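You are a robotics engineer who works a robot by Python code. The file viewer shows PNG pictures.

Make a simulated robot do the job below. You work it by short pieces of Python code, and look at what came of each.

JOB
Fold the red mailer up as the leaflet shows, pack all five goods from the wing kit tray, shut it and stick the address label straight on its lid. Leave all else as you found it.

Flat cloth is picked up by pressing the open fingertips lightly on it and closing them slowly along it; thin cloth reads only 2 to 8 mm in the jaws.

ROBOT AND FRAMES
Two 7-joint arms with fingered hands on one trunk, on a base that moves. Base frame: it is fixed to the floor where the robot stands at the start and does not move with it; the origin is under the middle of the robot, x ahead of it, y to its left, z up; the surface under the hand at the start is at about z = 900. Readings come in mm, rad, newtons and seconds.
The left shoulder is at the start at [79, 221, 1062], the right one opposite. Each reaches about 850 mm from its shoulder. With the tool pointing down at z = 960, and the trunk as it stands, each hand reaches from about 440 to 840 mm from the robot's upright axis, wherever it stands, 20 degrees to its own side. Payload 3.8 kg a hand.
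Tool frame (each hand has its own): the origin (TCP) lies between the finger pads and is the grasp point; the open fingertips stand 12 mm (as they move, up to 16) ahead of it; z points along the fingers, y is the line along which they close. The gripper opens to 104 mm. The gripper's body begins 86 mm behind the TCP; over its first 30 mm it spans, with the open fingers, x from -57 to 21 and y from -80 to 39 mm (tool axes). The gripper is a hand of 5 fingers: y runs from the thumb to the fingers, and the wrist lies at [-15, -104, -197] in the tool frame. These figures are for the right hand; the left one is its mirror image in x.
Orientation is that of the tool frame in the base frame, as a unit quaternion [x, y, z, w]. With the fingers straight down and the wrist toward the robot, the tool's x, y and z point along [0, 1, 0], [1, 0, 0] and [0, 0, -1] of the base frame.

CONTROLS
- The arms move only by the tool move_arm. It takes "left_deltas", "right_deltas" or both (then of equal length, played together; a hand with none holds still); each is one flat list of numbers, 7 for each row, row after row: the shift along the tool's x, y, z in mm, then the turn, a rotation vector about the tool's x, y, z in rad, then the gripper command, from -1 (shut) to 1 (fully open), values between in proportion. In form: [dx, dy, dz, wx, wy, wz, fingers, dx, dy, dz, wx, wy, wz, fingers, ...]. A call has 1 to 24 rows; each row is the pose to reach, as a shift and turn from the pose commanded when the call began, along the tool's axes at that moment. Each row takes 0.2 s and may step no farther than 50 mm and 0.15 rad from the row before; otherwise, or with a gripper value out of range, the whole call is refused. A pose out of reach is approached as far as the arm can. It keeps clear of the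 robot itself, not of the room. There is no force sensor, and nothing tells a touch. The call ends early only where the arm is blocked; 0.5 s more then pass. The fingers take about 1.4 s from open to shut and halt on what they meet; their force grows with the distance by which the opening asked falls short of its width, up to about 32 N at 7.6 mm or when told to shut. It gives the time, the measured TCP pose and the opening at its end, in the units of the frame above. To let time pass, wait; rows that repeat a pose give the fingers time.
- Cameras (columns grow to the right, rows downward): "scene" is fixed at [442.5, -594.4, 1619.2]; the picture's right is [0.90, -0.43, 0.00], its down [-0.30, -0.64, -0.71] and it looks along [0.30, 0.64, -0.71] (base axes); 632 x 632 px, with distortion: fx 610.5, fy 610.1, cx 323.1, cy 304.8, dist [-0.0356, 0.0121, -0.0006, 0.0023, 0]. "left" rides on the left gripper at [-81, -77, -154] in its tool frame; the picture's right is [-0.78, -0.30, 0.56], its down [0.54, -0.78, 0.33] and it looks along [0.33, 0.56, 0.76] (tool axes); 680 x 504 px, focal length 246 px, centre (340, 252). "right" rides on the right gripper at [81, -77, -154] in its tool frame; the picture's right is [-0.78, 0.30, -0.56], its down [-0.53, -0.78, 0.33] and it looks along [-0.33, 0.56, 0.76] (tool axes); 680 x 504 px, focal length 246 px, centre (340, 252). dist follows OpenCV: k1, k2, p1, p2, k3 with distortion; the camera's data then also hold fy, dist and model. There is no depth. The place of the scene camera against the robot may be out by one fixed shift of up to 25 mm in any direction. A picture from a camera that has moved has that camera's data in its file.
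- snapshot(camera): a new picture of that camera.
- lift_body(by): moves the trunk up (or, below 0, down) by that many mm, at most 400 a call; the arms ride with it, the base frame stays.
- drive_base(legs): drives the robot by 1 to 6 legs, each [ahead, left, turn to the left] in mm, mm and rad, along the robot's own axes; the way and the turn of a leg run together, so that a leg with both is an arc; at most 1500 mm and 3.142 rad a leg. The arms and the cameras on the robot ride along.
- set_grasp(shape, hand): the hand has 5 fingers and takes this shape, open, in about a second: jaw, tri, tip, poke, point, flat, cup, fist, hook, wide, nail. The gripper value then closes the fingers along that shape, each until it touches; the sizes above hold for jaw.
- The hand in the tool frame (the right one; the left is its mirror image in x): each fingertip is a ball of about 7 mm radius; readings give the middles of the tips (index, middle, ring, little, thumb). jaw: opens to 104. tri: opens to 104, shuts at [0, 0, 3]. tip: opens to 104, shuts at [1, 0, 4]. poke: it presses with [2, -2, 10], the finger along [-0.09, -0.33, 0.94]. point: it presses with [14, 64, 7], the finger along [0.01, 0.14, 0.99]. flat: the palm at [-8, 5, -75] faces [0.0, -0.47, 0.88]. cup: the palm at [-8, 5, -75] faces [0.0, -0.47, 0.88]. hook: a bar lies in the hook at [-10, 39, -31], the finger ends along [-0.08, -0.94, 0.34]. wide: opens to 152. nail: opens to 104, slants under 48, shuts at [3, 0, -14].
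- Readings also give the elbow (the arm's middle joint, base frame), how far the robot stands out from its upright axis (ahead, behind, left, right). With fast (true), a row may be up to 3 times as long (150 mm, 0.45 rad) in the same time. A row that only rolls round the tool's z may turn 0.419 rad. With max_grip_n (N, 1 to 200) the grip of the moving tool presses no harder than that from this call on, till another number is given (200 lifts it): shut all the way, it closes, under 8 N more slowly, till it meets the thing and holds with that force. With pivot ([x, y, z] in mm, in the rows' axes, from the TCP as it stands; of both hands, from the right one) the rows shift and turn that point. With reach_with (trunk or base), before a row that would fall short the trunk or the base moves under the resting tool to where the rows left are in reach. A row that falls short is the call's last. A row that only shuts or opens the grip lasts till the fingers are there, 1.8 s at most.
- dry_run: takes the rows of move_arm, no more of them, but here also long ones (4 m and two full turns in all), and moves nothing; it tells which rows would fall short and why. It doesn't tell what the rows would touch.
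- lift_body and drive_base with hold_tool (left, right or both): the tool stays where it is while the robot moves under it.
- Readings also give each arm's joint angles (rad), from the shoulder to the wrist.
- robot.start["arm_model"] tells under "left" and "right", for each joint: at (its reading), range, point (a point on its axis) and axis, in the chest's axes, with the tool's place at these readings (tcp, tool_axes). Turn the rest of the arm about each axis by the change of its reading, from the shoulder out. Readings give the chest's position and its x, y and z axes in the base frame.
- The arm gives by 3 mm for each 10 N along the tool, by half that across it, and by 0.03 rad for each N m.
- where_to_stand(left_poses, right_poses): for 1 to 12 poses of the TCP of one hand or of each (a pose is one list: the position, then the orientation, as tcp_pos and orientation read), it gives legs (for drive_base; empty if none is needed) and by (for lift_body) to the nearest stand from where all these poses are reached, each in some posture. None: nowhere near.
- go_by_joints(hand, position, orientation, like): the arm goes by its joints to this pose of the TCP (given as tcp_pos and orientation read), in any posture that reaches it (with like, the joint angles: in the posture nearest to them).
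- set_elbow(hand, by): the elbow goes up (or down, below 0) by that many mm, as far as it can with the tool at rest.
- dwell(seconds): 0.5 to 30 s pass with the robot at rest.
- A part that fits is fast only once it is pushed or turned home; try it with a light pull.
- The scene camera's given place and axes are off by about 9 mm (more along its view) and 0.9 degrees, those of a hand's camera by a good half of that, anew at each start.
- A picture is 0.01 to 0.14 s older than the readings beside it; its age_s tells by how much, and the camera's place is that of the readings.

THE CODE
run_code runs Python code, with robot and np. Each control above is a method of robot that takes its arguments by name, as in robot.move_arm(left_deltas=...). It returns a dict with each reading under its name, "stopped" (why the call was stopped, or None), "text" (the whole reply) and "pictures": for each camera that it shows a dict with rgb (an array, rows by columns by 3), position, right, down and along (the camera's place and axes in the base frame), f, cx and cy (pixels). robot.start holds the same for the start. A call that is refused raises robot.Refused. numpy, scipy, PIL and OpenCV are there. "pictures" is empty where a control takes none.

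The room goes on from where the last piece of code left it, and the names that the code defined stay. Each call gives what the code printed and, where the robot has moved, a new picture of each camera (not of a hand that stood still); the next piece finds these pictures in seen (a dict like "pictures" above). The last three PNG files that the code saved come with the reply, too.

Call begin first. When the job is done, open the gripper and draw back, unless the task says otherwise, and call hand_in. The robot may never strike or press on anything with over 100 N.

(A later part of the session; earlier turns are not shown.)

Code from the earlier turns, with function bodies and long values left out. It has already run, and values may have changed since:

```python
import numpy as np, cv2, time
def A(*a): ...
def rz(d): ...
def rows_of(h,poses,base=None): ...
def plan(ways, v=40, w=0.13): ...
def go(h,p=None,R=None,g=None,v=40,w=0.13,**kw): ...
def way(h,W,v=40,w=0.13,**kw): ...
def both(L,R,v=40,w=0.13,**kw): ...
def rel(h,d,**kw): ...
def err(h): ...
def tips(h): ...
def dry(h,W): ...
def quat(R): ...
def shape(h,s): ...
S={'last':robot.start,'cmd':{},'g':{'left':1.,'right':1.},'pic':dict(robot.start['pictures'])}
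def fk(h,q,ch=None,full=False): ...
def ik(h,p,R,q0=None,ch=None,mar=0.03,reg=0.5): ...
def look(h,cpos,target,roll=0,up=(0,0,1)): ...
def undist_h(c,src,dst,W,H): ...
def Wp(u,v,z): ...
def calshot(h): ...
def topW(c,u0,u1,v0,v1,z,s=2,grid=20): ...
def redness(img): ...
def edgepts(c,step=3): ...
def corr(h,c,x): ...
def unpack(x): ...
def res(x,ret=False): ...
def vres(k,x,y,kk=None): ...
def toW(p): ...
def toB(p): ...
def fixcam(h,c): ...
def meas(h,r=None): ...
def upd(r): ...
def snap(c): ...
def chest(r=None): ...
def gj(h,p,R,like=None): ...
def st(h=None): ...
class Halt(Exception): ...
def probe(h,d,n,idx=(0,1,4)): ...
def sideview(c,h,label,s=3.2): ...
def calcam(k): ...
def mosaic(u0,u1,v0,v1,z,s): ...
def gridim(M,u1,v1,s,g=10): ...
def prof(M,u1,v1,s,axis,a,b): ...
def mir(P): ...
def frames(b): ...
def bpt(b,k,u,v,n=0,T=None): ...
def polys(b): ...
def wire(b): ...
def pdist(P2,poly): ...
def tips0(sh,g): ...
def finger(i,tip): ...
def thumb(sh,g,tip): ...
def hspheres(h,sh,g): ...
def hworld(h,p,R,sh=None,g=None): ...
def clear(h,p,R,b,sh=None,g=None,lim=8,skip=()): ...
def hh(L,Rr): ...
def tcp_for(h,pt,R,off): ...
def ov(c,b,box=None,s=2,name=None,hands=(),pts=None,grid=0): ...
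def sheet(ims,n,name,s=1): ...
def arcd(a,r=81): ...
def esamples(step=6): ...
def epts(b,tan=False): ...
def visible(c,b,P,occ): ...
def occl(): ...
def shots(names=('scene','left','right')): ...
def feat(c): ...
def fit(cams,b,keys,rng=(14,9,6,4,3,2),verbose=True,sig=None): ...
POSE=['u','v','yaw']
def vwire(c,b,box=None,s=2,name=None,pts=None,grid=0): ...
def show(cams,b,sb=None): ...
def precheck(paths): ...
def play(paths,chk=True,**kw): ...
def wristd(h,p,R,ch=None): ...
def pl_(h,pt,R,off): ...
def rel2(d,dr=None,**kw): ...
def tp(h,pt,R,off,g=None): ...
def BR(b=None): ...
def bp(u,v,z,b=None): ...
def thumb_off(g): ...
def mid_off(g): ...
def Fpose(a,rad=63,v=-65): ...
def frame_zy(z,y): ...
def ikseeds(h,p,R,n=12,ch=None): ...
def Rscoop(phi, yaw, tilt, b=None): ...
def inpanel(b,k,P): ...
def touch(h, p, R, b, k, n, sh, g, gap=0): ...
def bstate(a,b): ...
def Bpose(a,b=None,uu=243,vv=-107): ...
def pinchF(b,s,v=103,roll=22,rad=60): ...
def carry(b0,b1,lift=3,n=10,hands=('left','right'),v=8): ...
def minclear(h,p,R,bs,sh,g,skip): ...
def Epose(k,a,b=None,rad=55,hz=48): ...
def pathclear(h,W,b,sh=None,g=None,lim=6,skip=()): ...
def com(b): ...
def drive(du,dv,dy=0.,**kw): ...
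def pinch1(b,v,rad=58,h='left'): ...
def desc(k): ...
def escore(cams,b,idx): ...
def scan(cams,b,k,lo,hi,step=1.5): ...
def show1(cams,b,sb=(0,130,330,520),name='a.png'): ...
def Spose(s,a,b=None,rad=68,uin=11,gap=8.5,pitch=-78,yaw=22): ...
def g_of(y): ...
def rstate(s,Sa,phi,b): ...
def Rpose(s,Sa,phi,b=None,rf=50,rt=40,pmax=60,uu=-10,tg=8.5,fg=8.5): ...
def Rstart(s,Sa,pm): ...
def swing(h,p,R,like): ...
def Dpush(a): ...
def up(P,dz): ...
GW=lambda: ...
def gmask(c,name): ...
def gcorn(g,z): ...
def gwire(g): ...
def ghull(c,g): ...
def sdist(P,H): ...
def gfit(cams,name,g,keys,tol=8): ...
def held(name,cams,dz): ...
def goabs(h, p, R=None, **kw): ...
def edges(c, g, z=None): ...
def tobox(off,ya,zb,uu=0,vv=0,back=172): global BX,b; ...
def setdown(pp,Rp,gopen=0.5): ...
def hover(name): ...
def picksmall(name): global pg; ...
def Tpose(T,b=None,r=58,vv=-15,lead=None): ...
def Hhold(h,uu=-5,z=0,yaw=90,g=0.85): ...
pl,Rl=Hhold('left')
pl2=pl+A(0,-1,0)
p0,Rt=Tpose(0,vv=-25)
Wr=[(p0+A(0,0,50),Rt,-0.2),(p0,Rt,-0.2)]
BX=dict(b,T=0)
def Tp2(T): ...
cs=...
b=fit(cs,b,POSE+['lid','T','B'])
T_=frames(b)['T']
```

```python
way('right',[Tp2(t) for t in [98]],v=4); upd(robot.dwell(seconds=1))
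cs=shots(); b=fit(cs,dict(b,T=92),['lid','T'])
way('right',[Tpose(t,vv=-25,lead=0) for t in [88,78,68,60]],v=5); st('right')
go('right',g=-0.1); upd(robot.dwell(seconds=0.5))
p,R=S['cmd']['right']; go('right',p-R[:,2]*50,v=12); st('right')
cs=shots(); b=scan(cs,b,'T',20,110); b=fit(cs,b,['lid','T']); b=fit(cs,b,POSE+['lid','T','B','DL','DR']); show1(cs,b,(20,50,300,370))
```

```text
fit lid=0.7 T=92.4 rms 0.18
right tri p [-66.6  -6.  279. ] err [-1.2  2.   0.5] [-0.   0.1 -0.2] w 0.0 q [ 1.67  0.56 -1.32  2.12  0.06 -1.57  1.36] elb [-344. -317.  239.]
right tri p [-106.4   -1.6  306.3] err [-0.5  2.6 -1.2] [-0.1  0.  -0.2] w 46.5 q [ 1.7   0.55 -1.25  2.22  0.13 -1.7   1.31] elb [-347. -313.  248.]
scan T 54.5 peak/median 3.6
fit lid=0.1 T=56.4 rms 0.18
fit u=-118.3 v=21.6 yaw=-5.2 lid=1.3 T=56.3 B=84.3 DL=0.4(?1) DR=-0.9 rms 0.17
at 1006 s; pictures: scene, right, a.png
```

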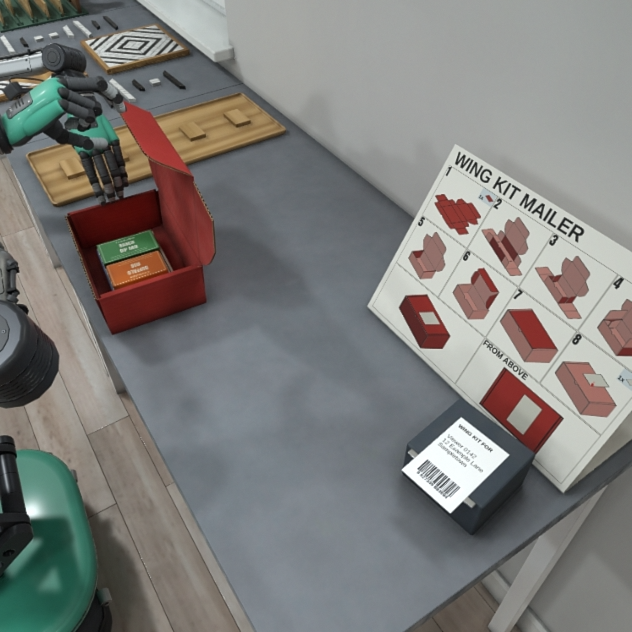

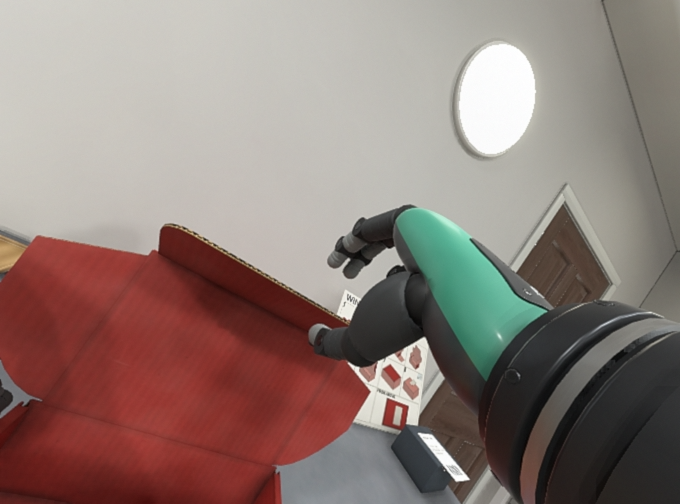

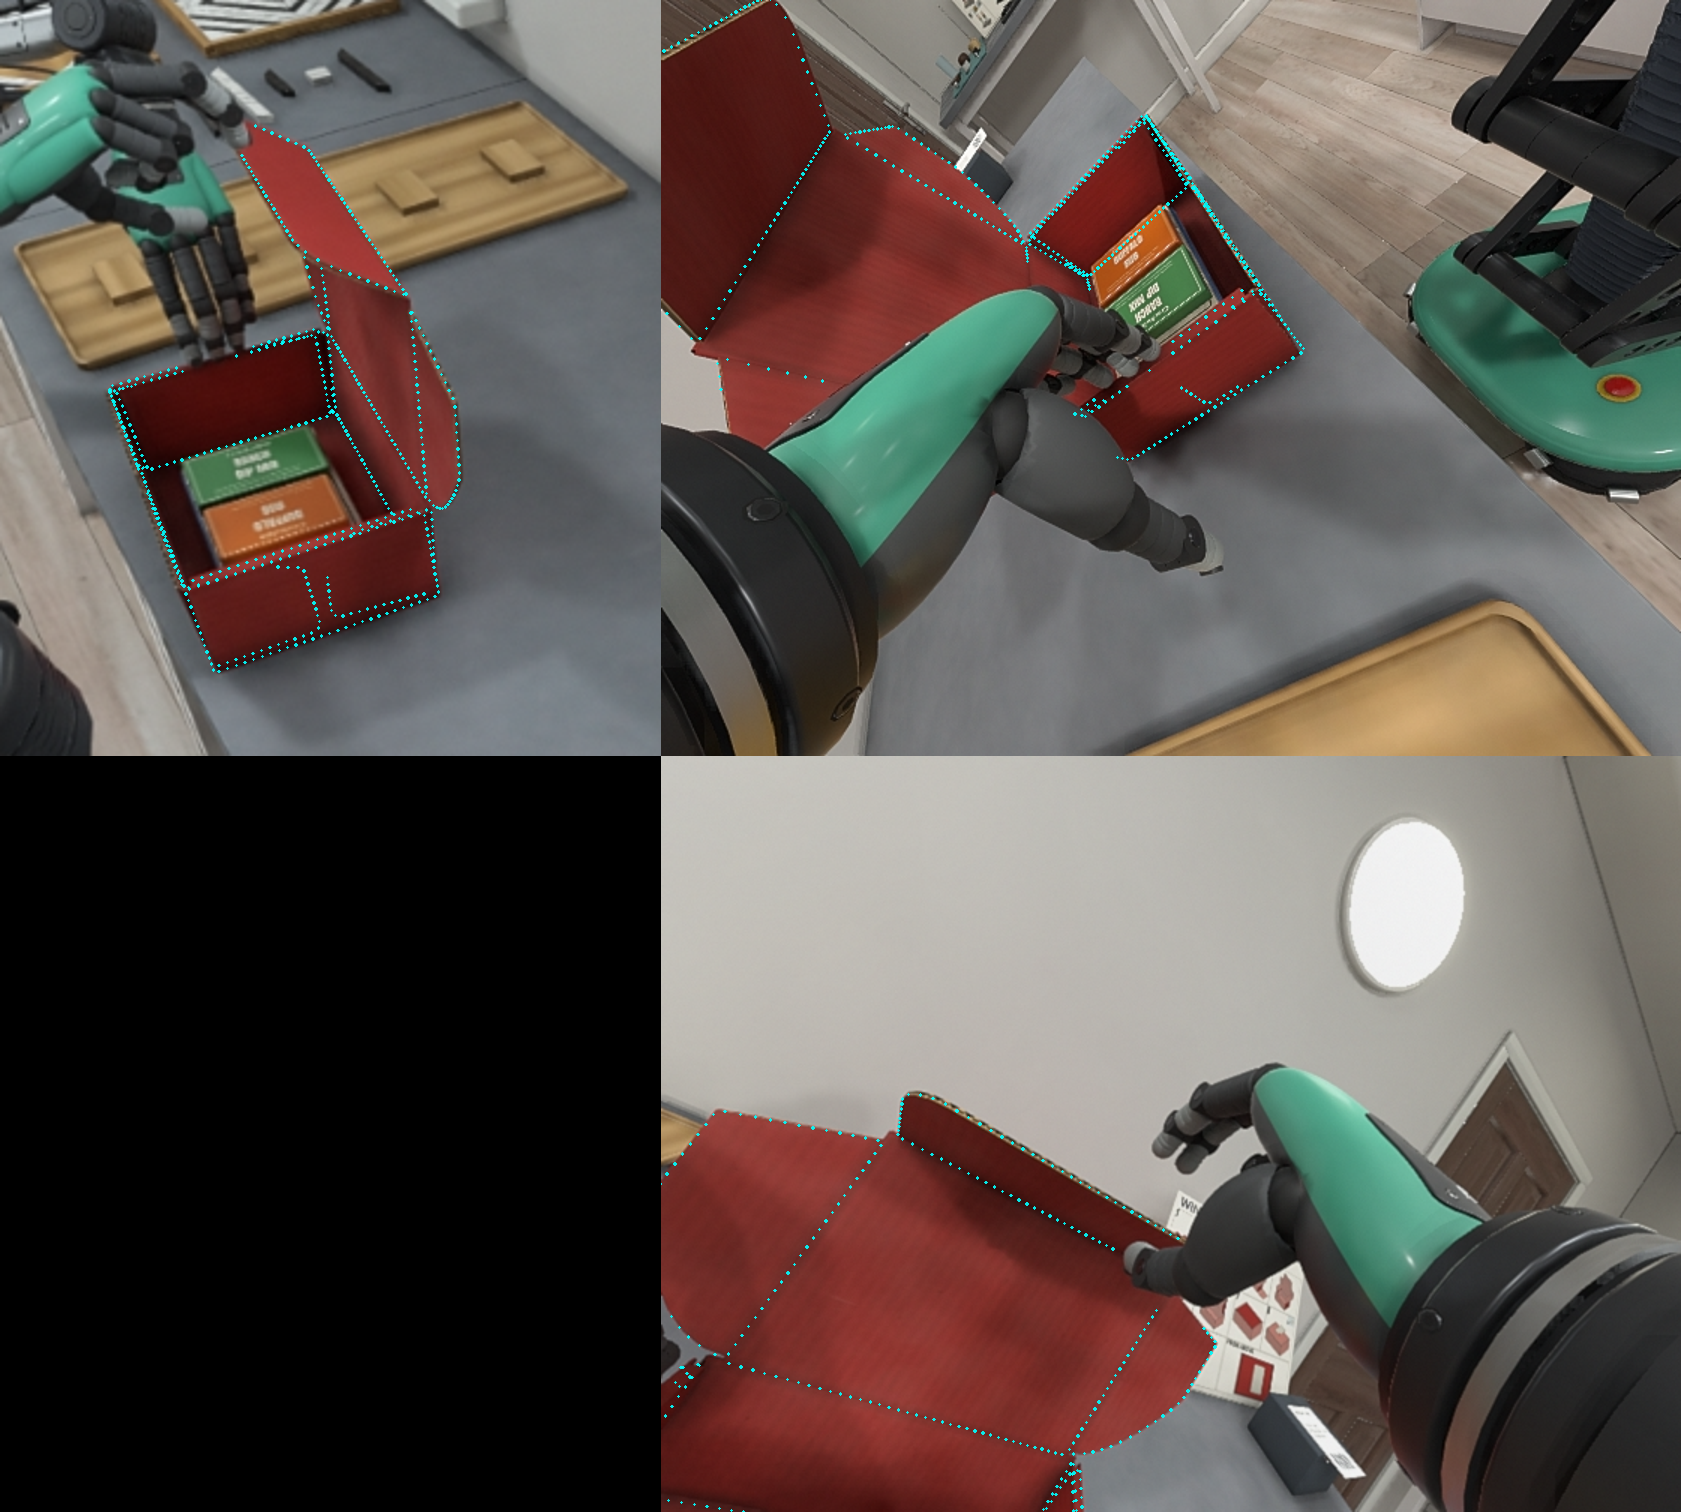

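```python
BX=dict(b)
def Dpose(s,phi,lid=None,b=None,hh_=108,r=57,beta=50,psi=None,arot=None):
    b=b or BX; x='L' if s>0 else 'R'; h='left' if s>0 else 'right'
    lid=b['lid'] if lid is None else lid
    if psi is None: psi=np.interp(phi,[0,25,60,95],[8,33,55,66])
    bb=dict(b,lid=lid,**{'D'+x:phi}); P=bpt(bb,'D'+x,162.3+hh_,s*(114.2+r),0)
    Q=frames(dict(bb,lid=lid if arot is None else arot,**{'D'+x:psi}))['D'+x][0]
    eo=Q@A(0,s,0); eu=Q@A(1,0,0); n=Q@A(0,0,1); be=np.radians(beta)
    R=frame_zy(-(np.cos(be)*eo+np.sin(be)*eu),-n)
    return tcp_for(h,P,R,(0,-1.5,3)),R
def armgap(qL,qR):
    L=fk('left',qL,full=True)[2]; Rr=fk('right',qR,full=True)[2]
    a=np.linspace(L[3],L[5],12); c_=np.linspace(Rr[3],Rr[5],12); return round(float(np.linalg.norm(a[:,None]-c_,axis=-1).min()))
qs={h:np.array(S['last'][h+'_joint angles']) for h in ['left','right']}
for phi,lid in [(0,1),(30,1),(60,1),(95,1),(95,20),(95,40),(95,55)]:
    bb=dict(BX,lid=lid,DL=phi,DR=phi); PP={}
    for s,h in [(1,'left'),(-1,'right')]:
        p,R=Dpose(s,phi,lid); q_,e=ik(h,p,R,qs[h]); qs[h]=q_; PP[h]=(p,R,'tri',-1)
        print(phi,lid,h,p.round(0),wristd(h,p,R),q_.round(2),round(e,1),'elb',fk(h,q_,full=True)[2][3].round(0),clear(h,p,R,bb,'tri',-1,lim=12,skip=('DL','DR')))
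    print('   hh',hh(PP['left'],PP['right']),armgap(qs['left'],qs['right']))
```

```text
0 1 left [ -4. 185. 193.] 470 [ 1.71  1.02 -1.28  1.63  1.58 -1.02  1.01] 0.0 elb [-362.  497.  250.] {}
0 1 right [ -35. -160.  193.] 467 [ 1.21  0.76 -0.54  1.64  1.21 -1.37  0.97] 0.0 elb [-408. -368.  156.] {}
   hh (317.1, 'idx3', 'idx3') 591
30 1 left [-34. 181. 195.] 395 [ 1.76  1.04 -1.3   1.97  1.09 -1.29  1.83] 0.0 elb [-367.  501.  257.] {}
30 1 right [ -63. -150.  195.] 393 [ 1.22  0.79 -0.64  1.97  0.82 -1.6   1.63] 0.0 elb [-412. -373.  158.] {}
   hh (256.8, 'cam', 'cam') 432
60 1 left [-57. 162. 197.] 376 [ 1.92  0.89 -1.46  2.04  0.99 -1.61  2.28] 0.0 elb [-340.  469.  287.] {}
60 1 right [ -83. -127.  197.] 376 [ 1.44  0.73 -0.92  2.04  0.71 -1.86  2.08] 0.0 elb [-385. -358.  195.] {}
   hh (155.2, 'cam', 'cam') 278
95 1 left [-68. 129. 198.] 392 [ 1.82  0.66 -1.35  1.98  0.89 -1.9   2.46] 0.0 elb [-301.  415.  274.] {}
95 1 right [-88. -93. 198.] 393 [ 1.71  0.62 -1.23  1.97  0.81 -1.98  2.42] 0.0 elb [-358. -330.  250.] {}
   hh (53.1, 'wrist', 'wrist') 144
95 20 left [-102.  132.  176.] 308 [ 1.69  0.76 -1.44  2.3   0.48 -1.93  2.7 ] 0.0 elb [-313.  438.  239.] {}
95 20 right [-122.  -90.  176.] 310 [ 1.67  0.73 -1.43  2.3   0.47 -1.96  2.7 ] 0.0 elb [-377. -355.  236.] {}
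   hh (53.1, 'wrist', 'wrist') 145
95 40 left [-129.  134.  142.] 277 [ 1.34  0.78 -1.53  2.42 -0.26 -1.98  2.76] 0.0 elb [-331.  444.  158.] {}
95 40 right [-149.  -87.  142.] 280 [ 1.22  0.74 -1.44  2.41 -0.34 -1.98  2.67] 0.0 elb [-405. -354.  134.] {}
   hh (53.1, 'wrist', 'wrist') 145
95 55 left [-140.  135.  111.] 307 [ 1.2   0.76 -1.71  2.31 -0.73 -1.96  2.9 ] 0.0 elb [-345.  441.  124.] {'F': ('rng3', -0.7), 'eFL': ('rng3', 0.1), 'SL': ('rng2', -3.8), 'PL': ('rng2', -3.8), 'IL': ('rng2', 0.6)}
95 55 right [-160.  -86.  111.] 309 [ 1.11  0.74 -1.62  2.3  -0.78 -1.94  2.84] 0.0 elb [-421. -352.  106.] {'F': ('rng3', -0.7), 'eFR': ('rng3', 0.1), 'SR': ('rng2', -3.8), 'PR': ('rng2', -3.8), 'IR': ('rng2', 0.6)}
   hh (53.1, 'wrist', 'wrist') 145
at 1006 s; pictures: none, as the robot has not moved
```

```python
cp,cR=chest()
for back in [0,70]:
  ch=(cp-cR@A(back,0,0)*A(1,1,0),cR)
  for pe in [48,56]:
    for be in [35,50]:
      for fr in [0.4,0.7,1.0]:
        out=[]; q_=np.array([1.22,0.79,-0.64,1.97,0.82,-1.6,1.63])
        for lid in [1,30,52]:
            bb=dict(BX,lid=lid,DL=95,DR=95); p,R=Dpose(-1,95,lid,beta=be,psi=pe,arot=lid*fr,hh_=112); q_,e=ik('right',p,R,q_,ch=ch)
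            cl=clear('right',p,R,bb,'tri',-1,lim=30,skip=('DR','eFR','eBR','PR')); k=min(cl,key=lambda k:cl[k][1]) if cl else None
            out.append(f"[q6 {q_[5]:.2f} q7 {q_[6]:.2f} d {wristd('right',p,R,ch)} {k} {cl.get(k)}]")
        print(back,pe,be,fr,' '.join(out))
```

```text
0 48 35 0.4 [q6 -1.70 q7 2.08 d 335 None None] [q6 -1.56 q7 2.24 d 257 None None] [q6 -1.33 q7 2.17 d 239 IR ('mid3', 20.8)]
0 48 35 0.7 [q6 -1.69 q7 2.08 d 334 None None] [q6 -1.44 q7 2.20 d 250 None None] [q6 -1.22 q7 2.56 d 259 SR ('rng2', 16.1)]
0 48 35 1.0 [q6 -1.69 q7 2.08 d 333 None None] [q6 -1.29 q7 2.33 d 252 None None] [q6 -1.20 q7 2.85 d 303 F ('th1', 7.1)]
0 48 50 0.4 [q6 -1.86 q7 1.99 d 377 None None] [q6 -1.79 q7 2.17 d 286 T ('th1', 23.9)] [q6 -1.72 q7 2.26 d 248 T ('th1', 6.9)]
0 48 50 0.7 [q6 -1.85 q7 2.00 d 376 None None] [q6 -1.71 q7 2.22 d 267 None None] [q6 -1.58 q7 2.37 d 246 IR ('mid3', 22.8)]
0 48 50 1.0 [q6 -1.85 q7 2.00 d 375 None None] [q6 -1.64 q7 2.31 d 256 None None] [q6 -1.53 q7 2.61 d 272 SR ('rng2', 16.5)]
0 56 35 0.4 [q6 -1.84 q7 2.19 d 339 None None] [q6 -1.75 q7 2.35 d 264 None None] [q6 -1.62 q7 2.43 d 246 SR ('lit2', 18.4)]
0 56 35 0.7 [q6 -1.83 q7 2.19 d 338 None None] [q6 -1.66 q7 2.44 d 257 None None] [q6 -1.52 q7 2.70 d 268 SR ('lit2', 11.0)]
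0 56 35 1.0 [q6 -1.83 q7 2.19 d 338 None None] [q6 -1.57 q7 2.56 d 260 None None] [q6 -1.44 q7 2.89 d 311 SR ('rng2', 4.0)]
0 56 50 0.4 [q6 -1.96 q7 2.12 d 383 None None] [q6 -1.95 q7 2.28 d 295 T ('th1', 21.5)] [q6 -1.87 q7 2.42 d 258 T ('th1', 3.7)]
0 56 50 0.7 [q6 -1.95 q7 2.14 d 382 None None] [q6 -1.87 q7 2.36 d 276 None None] [q6 -1.80 q7 2.57 d 256 SR ('lit2', 19.4)]
0 56 50 1.0 [q6 -1.98 q7 2.09 d 381 None None] [q6 -1.81 q7 2.42 d 266 None None] [q6 -1.73 q7 2.69 d 282 SR ('lit3', 10.8)]
70 48 35 0.4 [q6 -1.56 q7 1.97 d 401 None None] [q6 -1.43 q7 2.15 d 324 None None] [q6 -1.28 q7 2.37 d 302 IR ('mid3', 20.8)]
70 48 35 0.7 [q6 -1.56 q7 1.98 d 400 None None] [q6 -1.31 q7 2.24 d 316 None None] [q6 -1.12 q7 2.58 d 318 SR ('rng2', 16.1)]
70 48 35 1.0 [q6 -1.55 q7 1.98 d 399 None None] [q6 -1.20 q7 2.38 d 317 None None] [q6 -1.12 q7 2.91 d 356 F ('th1', 7.1)]
70 48 50 0.4 [q6 -1.71 q7 1.89 d 441 None None] [q6 -1.65 q7 2.07 d 351 T ('th1', 23.9)] [q6 -1.54 q7 2.23 d 312 T ('th1', 6.9)]
70 48 50 0.7 [q6 -1.69 q7 1.90 d 440 None None] [q6 -1.55 q7 2.17 d 333 None None] [q6 -1.43 q7 2.42 d 307 IR ('mid3', 22.8)]
70 48 50 1.0 [q6 -1.72 q7 1.87 d 439 None None] [q6 -1.48 q7 2.24 d 321 None None] [q6 -1.36 q7 2.61 d 328 SR ('rng2', 16.5)]
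70 56 35 0.4 [q6 -1.69 q7 2.07 d 404 None None] [q6 -1.60 q7 2.26 d 328 None None] [q6 -1.47 q7 2.45 d 307 SR ('lit2', 18.4)]
70 56 35 0.7 [q6 -1.69 q7 2.08 d 403 None None] [q6 -1.49 q7 2.36 d 321 None None] [q6 -1.33 q7 2.65 d 324 SR ('lit2', 11.0)]
70 56 35 1.0 [q6 -1.68 q7 2.08 d 402 None None] [q6 -1.40 q7 2.49 d 322 None None] [q6 -1.34 q7 2.95 d 363 SR ('rng2', 4.0)]
70 56 50 0.4 [q6 -1.81 q7 2.01 d 446 None None] [q6 -1.78 q7 2.20 d 358 T ('th1', 21.5)] [q6 -1.70 q7 2.36 d 320 T ('th1', 3.7)]
70 56 50 0.7 [q6 -1.81 q7 2.00 d 445 None None] [q6 -1.71 q7 2.28 d 340 None None] [q6 -1.60 q7 2.50 d 315 SR ('lit2', 19.4)]
70 56 50 1.0 [q6 -1.81 q7 2.01 d 444 None None] [q6 -1.64 q7 2.39 d 329 None None] [q6 -1.53 q7 2.68 d 336 SR ('lit3', 10.8)]
at 1006 s; pictures: none, as the robot has not moved
```

```python
rel('left',(0,0,10),v=5); rel('left',(0,15,70),v=20)
rel('right',(-30,-60,0),v=25)
drive(-70,0); shape('left','tri')
def DP(s,phi,lid=None,b=None):
    b=b or BX; lid=b['lid'] if lid is None else lid
    return Dpose(s,phi,lid,b,hh_=112,r=54,beta=45,psi=np.interp(phi,[0,25,60,95],[6,30,48,56]),arot=b['lid']+0.7*(lid-b['lid']))
Wp={}
for s,h in [(1,'left'),(-1,'right')]:
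    p,R=DP(s,0); Wp[h]=[(p-R[:,2]*70+A(-90,0,0),R,-0.2),(p-R[:,2]*55,R,-0.2)]
    print(h,pathclear(h,Wp[h],BX,'tri',lim=25))
way('left',Wp['left'],v=25); st('left'); way('right',Wp['right'],v=25); st('right')
cs=shots(); b=fit(cs,b,POSE+['lid','T','B','DL','DR']); BX=dict(b); show1(cs,b,(20,50,300,370))
```

```text
chest [-685.   68.  249.] hd -4.9
left {}
right {}
left tri p [ -2.1 222.4 238.7] err [-0.4  1.2  2.7] [-0.1 -0.1  0. ] w 40.5 q [ 1.83  0.84 -1.32  1.15  1.84 -1.05  0.68] elb [-396.  464.  274.]
right tri p [ -40.3 -195.7  237.9] err [-1.1 -0.2  1.9] [-0.2 -0.3 -0.1] w 42.2 q [ 1.56  0.74 -0.84  1.18  1.5  -1.23  0.73] elb [-453. -358.  225.]
fit u=-116.4 v=23.0 yaw=-5.5 lid=1.7 T=56.5 B=84.4 DL=3.1 DR=-1.2 rms 0.19
at 1020 s; pictures: scene, right, left, a.png
```

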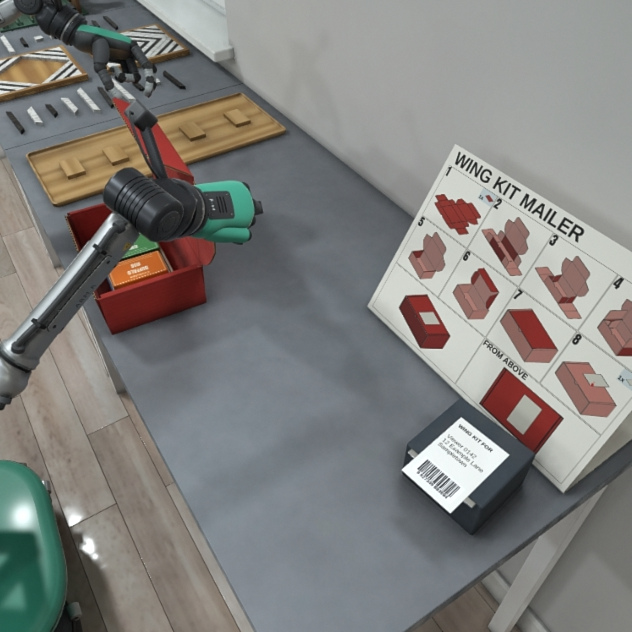

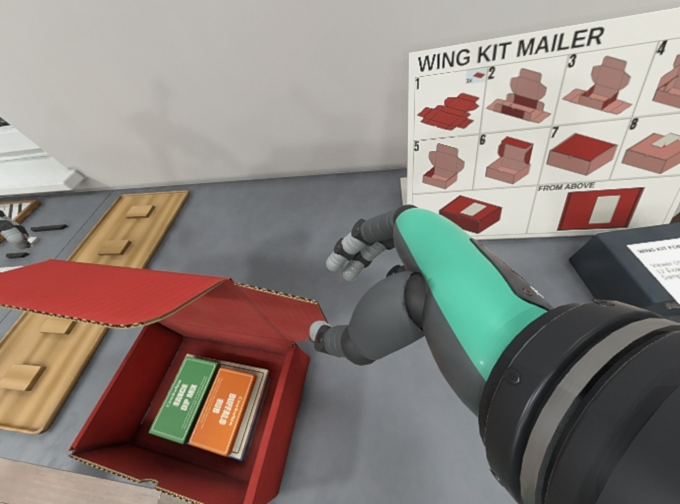

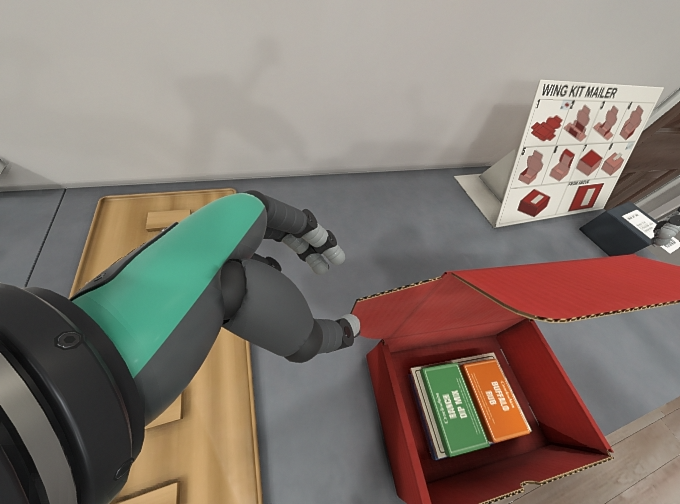

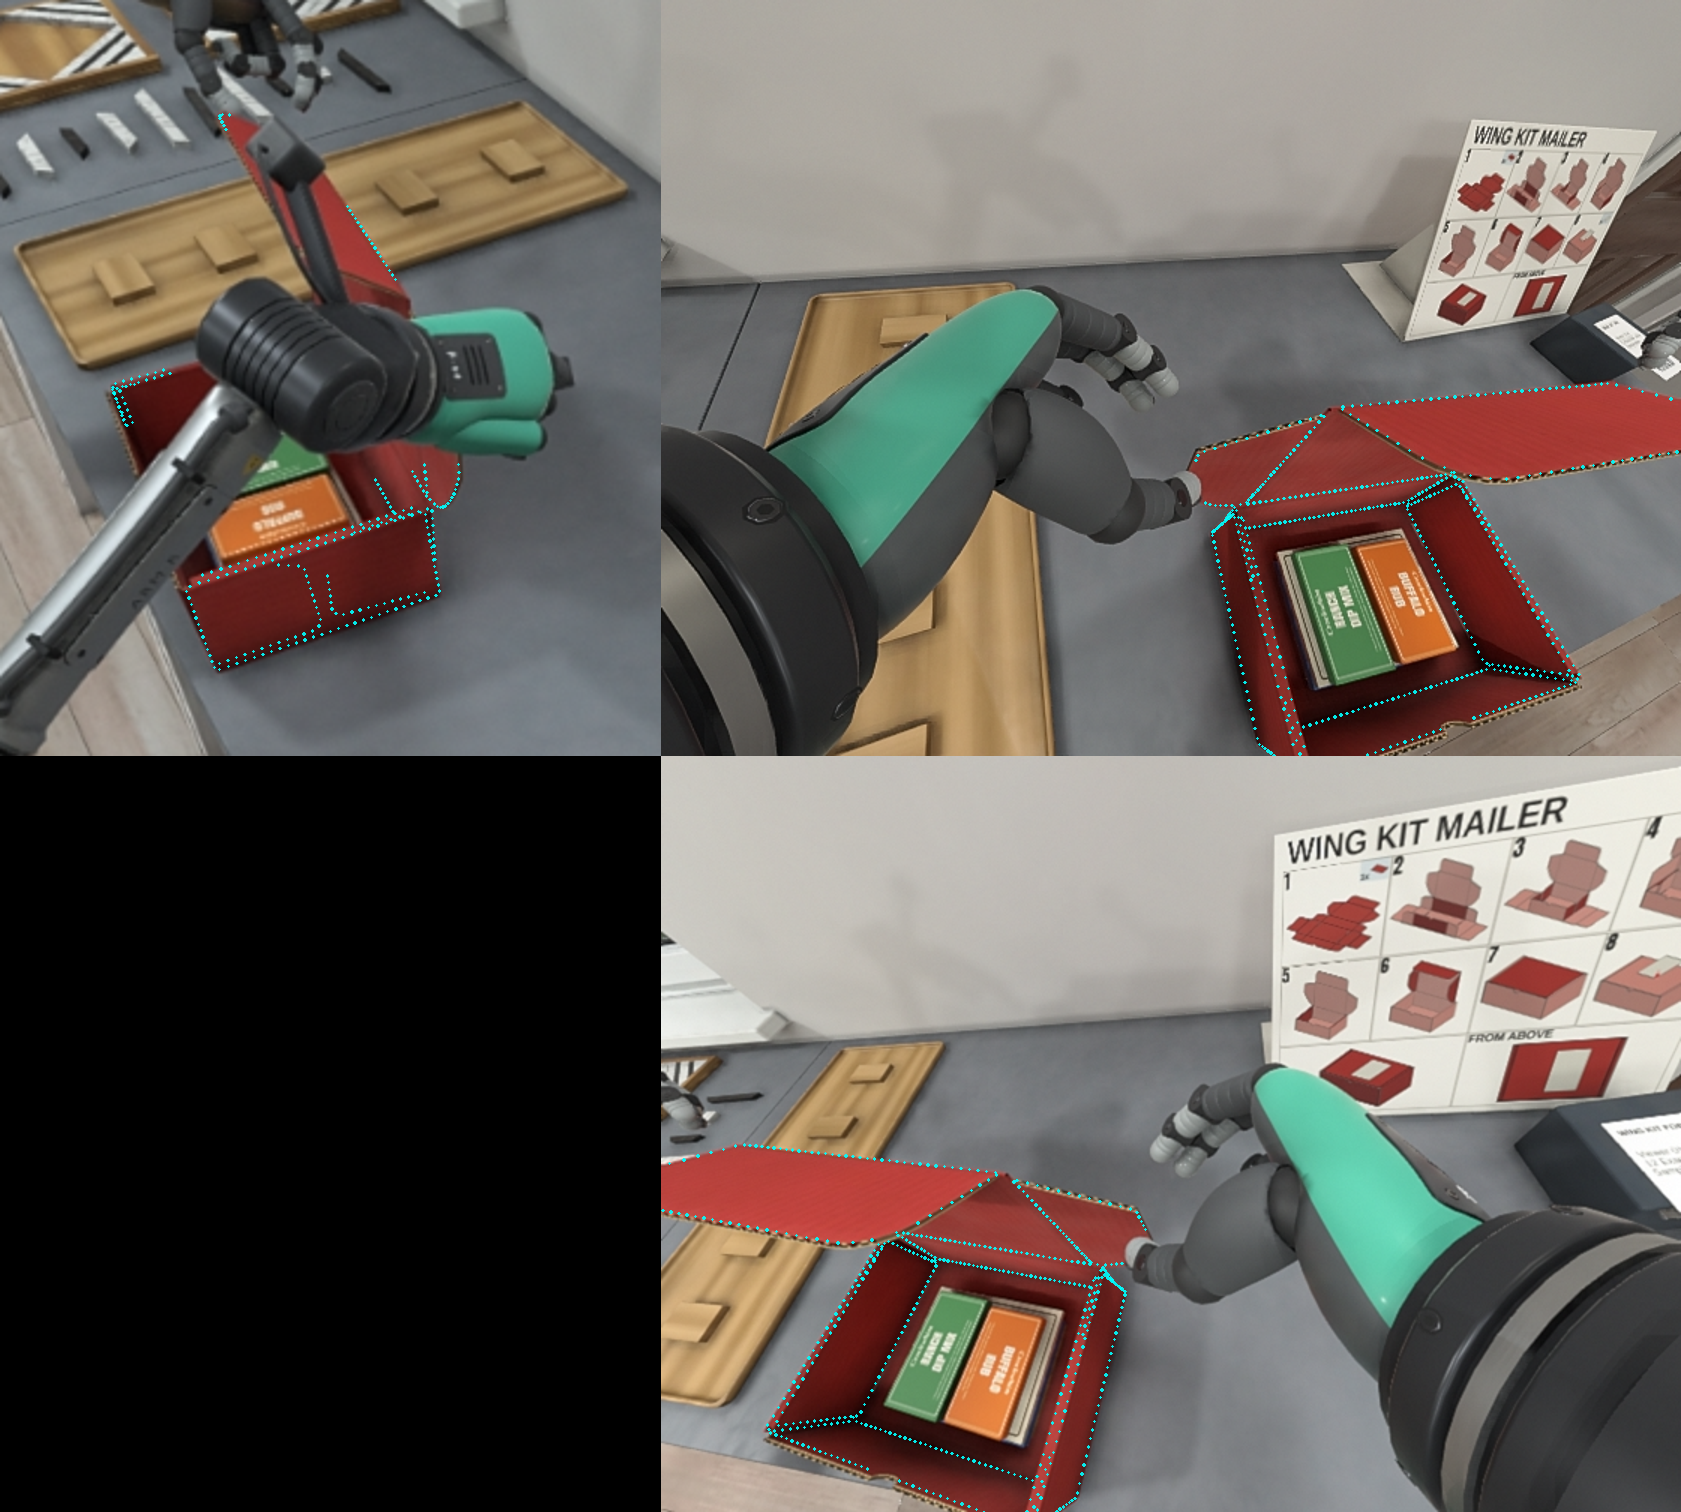

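```python
SH=[(1,'left'),(-1,'right')]
def two(Wd,v=8,**kw): return play(plan(Wd,v,0.1),**kw)
def ftips(h,k):
    T_=frames(b)[k]; return ((tips(h)-T_[1])@T_[0]-A(162.3,114.2*(1 if h=='left' else -1),0))[[0,1,4]].round(1).tolist()
two({h:[DP(s,0)] for s,h in SH},v=10)
print(ftips('left','DL'),ftips('right','DR'))
two({h:[DP(s,0)+(-1,)] for s,h in SH},max_grip_n=200); upd(robot.dwell(seconds=0.8))
print(ftips('left','DL'),ftips('right','DR'))
def DP2(s,phi,lid=None,extra=None):
    p,R=DP(s,phi,lid); e=np.interp(phi,[0,10,40,95],[0,1.5,2.5,2]) if extra is None else extra
    return p-BR(BX)@A(0,s*e,0),R
two({h:[DP2(s,f) for f in [6,12,20,28,36,45]] for s,h in SH},v=4); st('left'); st('right')
cs=shots(); b=scan(cs,b,'lid',-12,20); b=scan(cs,b,'DL',-20,70); b=scan(cs,b,'DR',-20,70); b=fit(cs,b,POSE+['lid','T','DL','DR']); show1(cs,b,(20,50,300,370))
print(ftips('left','DL'),ftips('right','DR'))
```

```text
[[119.4, 48.4, -30.1], [107.0, 60.9, -31.1], [114.1, 52.1, 24.2]] [[120.6, -48.9, -28.0], [107.4, -62.1, -26.3], [114.9, -49.6, 29.4]]
[[118.9, 47.7, -7.7], [106.9, 61.0, -10.0], [114.0, 54.5, 2.4]] [[119.7, -46.5, -2.7], [108.0, -58.9, -2.2], [115.6, -52.9, 9.8]]
left tri p [-43.6 172.4 200.9] err [-0.3  3.3  1.2] [ 0.2 -0.5  0.6] w 0.0 q [ 1.94  0.92 -1.57  1.78  1.04 -1.12  1.97] elb [-416.  482.  285.]
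right tri p [ -76.4 -137.6  201. ] err [-3.7 -3.1  1.3] [-0.1 -0.5 -0.4] w 0.0 q [ 1.49  0.83 -1.01  1.81  0.83 -1.36  1.85] elb [-470. -370.  208.]
scan lid 3.0 peak/median 4.6
scan DL 44.5 peak/median 4.9
scan DR 16.0 peak/median 3.0
fit u=-119.4 v=23.0 yaw=-5.3 lid=1.8 T=56.4 DL=42.2(?1) DR=15.8 rms 0.19
[[119.0, 45.6, -6.3], [106.9, 58.9, -7.0], [114.3, 53.4, 5.2]] [[119.7, -43.6, 19.0], [106.2, -56.0, 25.7], [114.5, -45.2, 32.3]]
at 1028 s; pictures: scene, right, left, a.png
```

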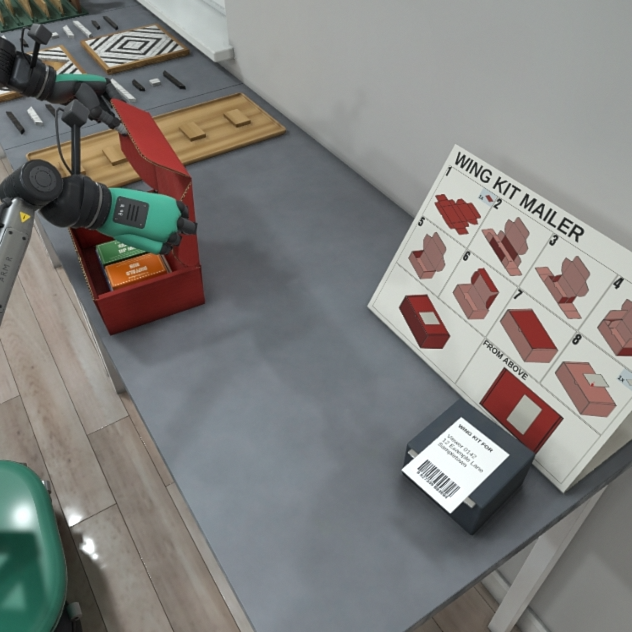

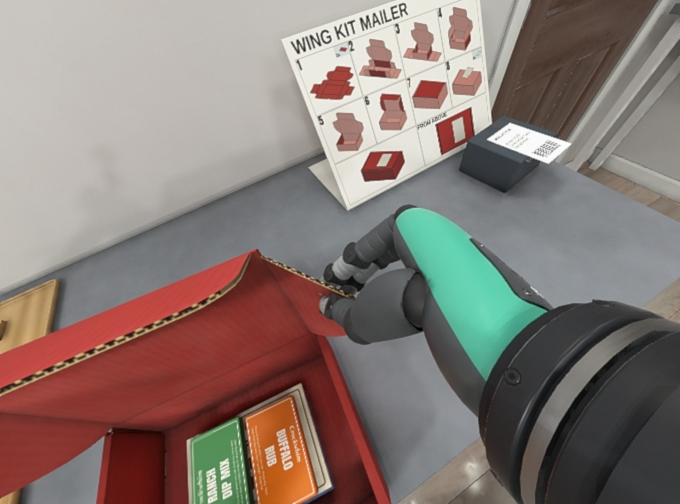

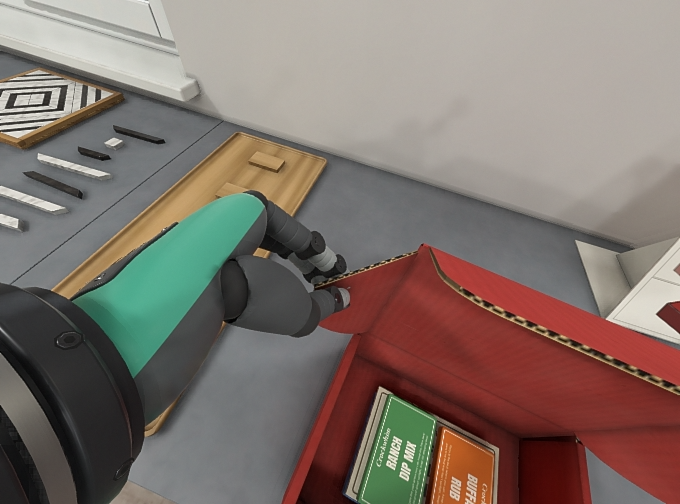

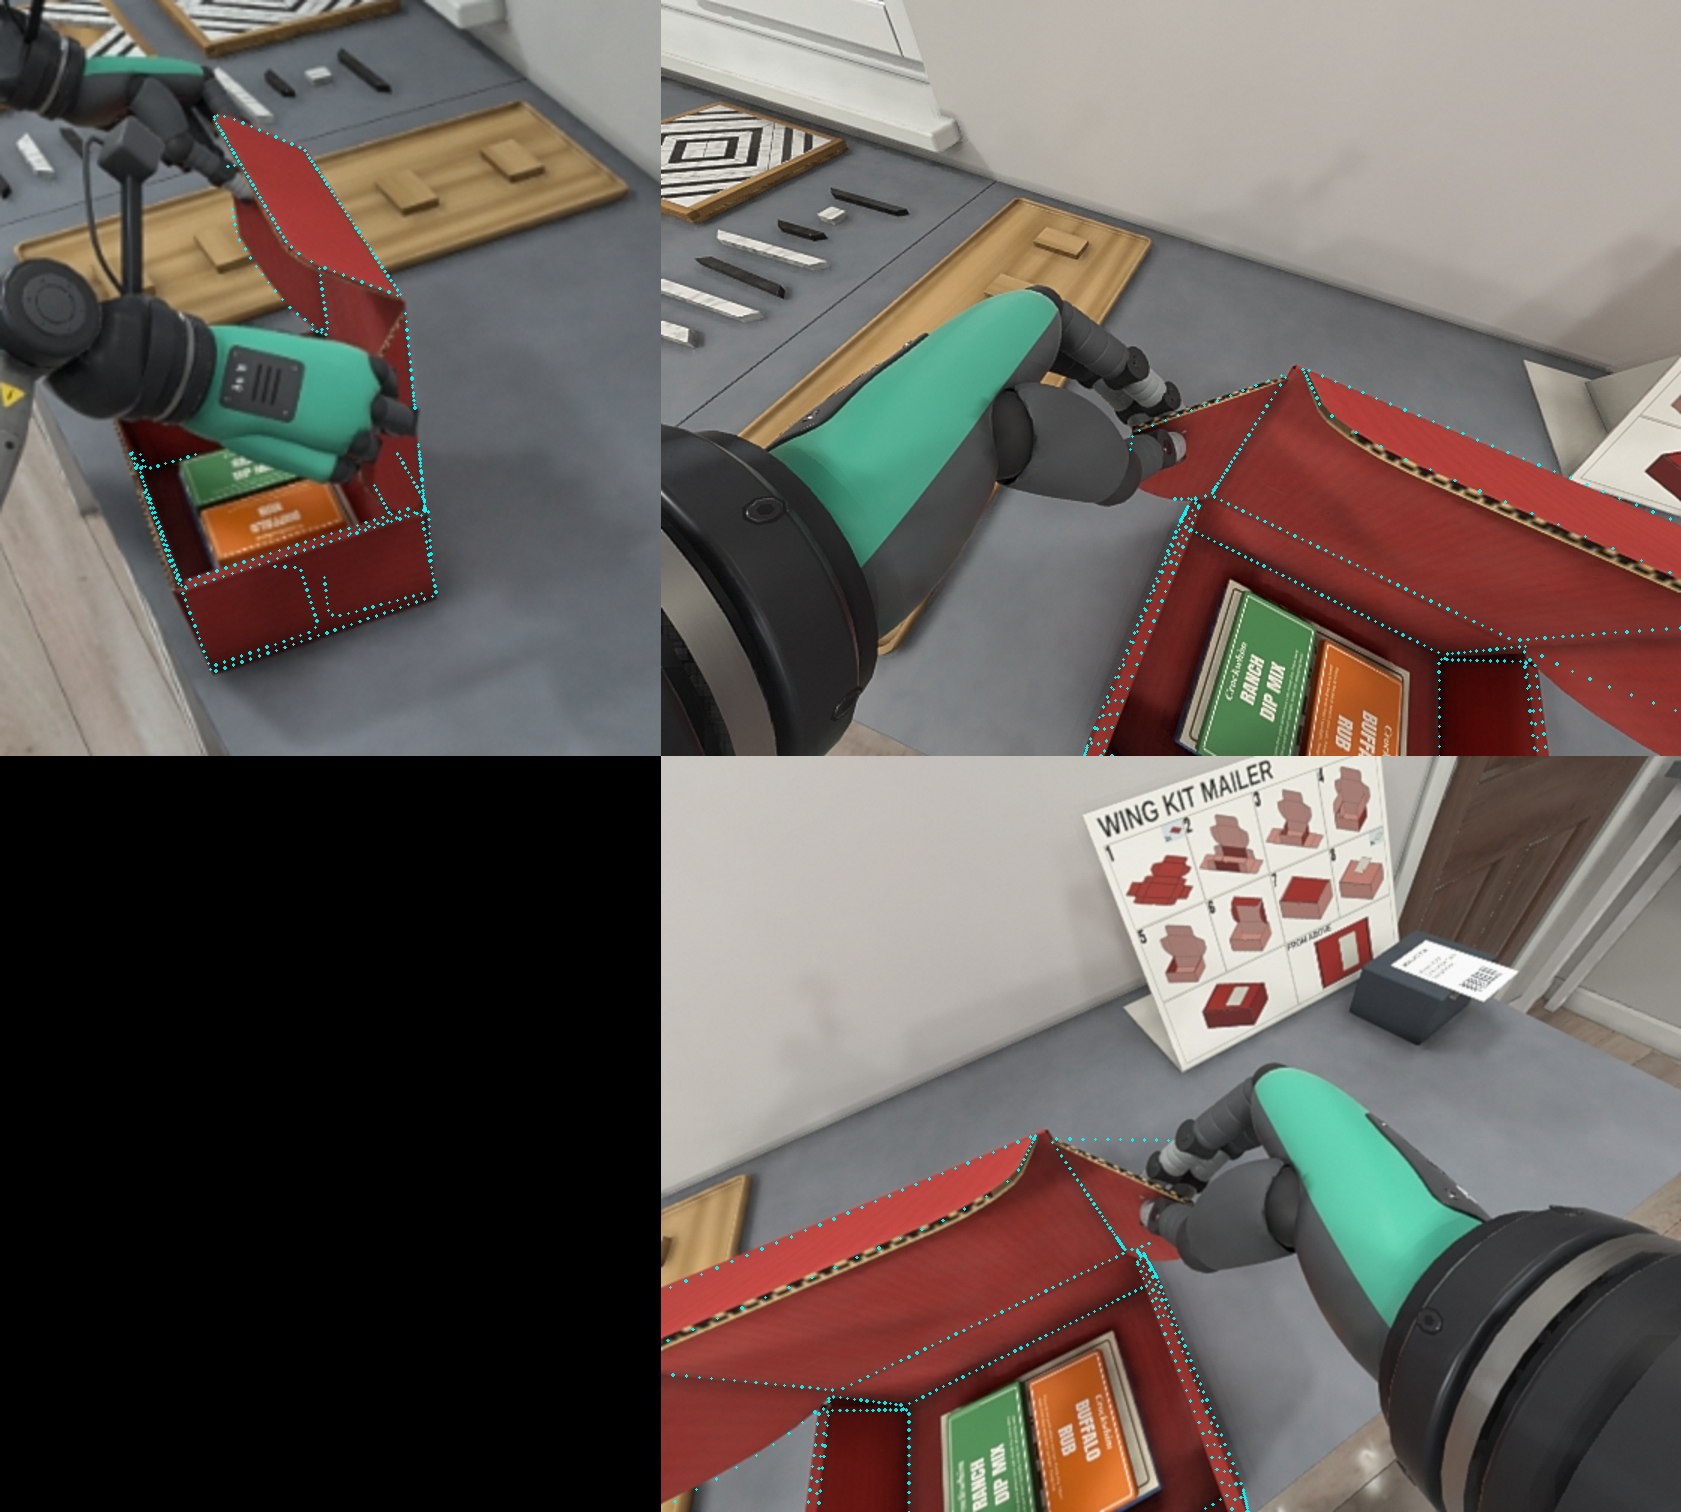

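```python
b=fit(cs,dict(b,DR=43),POSE+['lid','DL','DR'])
two({h:[DP2(s,f) for f in [52,60,68,76,84,93]] for s,h in SH},v=4); st('left'); st('right')
cs=shots(); b=scan(cs,dict(b,DL=90,DR=90),'lid',-12,20); b=scan(cs,b,'DL',75,105); b=scan(cs,b,'DR',75,105); b=fit(cs,b,POSE+['lid','T','DL','DR']); show1(cs,b,(20,50,300,370))
print(ftips('left','DL'),ftips('right','DR'))
```

```text
fit u=-120.0 v=23.0 yaw=-5.3 lid=1.6 DL=41.8(?1) DR=47.8(?1) rms 0.19
left tri p [-61.5 140.9 202.9] err [ 2.  10.7  2.1] [ 0.3 -0.5  2.4] w 0.0 q [ 1.96  0.74 -1.6   1.82  0.9  -1.46  2.37] elb [-387.  438.  311.]
right tri p [ -88.4 -101.7  203.6] err [-3.2 -9.4  2.8] [-0.8 -0.2 -2.5] w 0.0 q [ 1.56  0.63 -1.12  1.82  0.63 -1.71  2.19] elb [-432. -329.  223.]
scan lid 0.0 peak/median 4.3
scan DL 102.0 peak/median 1.3
scan DR 87.0 peak/median 1.5
fit u=-122.6 v=25.3 yaw=-6.6 lid=-1.3 T=56.5 DL=98.2(?12) DR=87.3(?2) rms 0.17
[[118.3, 40.8, -15.1], [106.2, 55.7, -21.6], [114.6, 55.0, -6.9]] [[118.0, -42.1, -5.8], [107.5, -55.8, -10.8], [116.3, -54.0, 5.3]]
at 1031 s; pictures: scene, right, left, a.png
```

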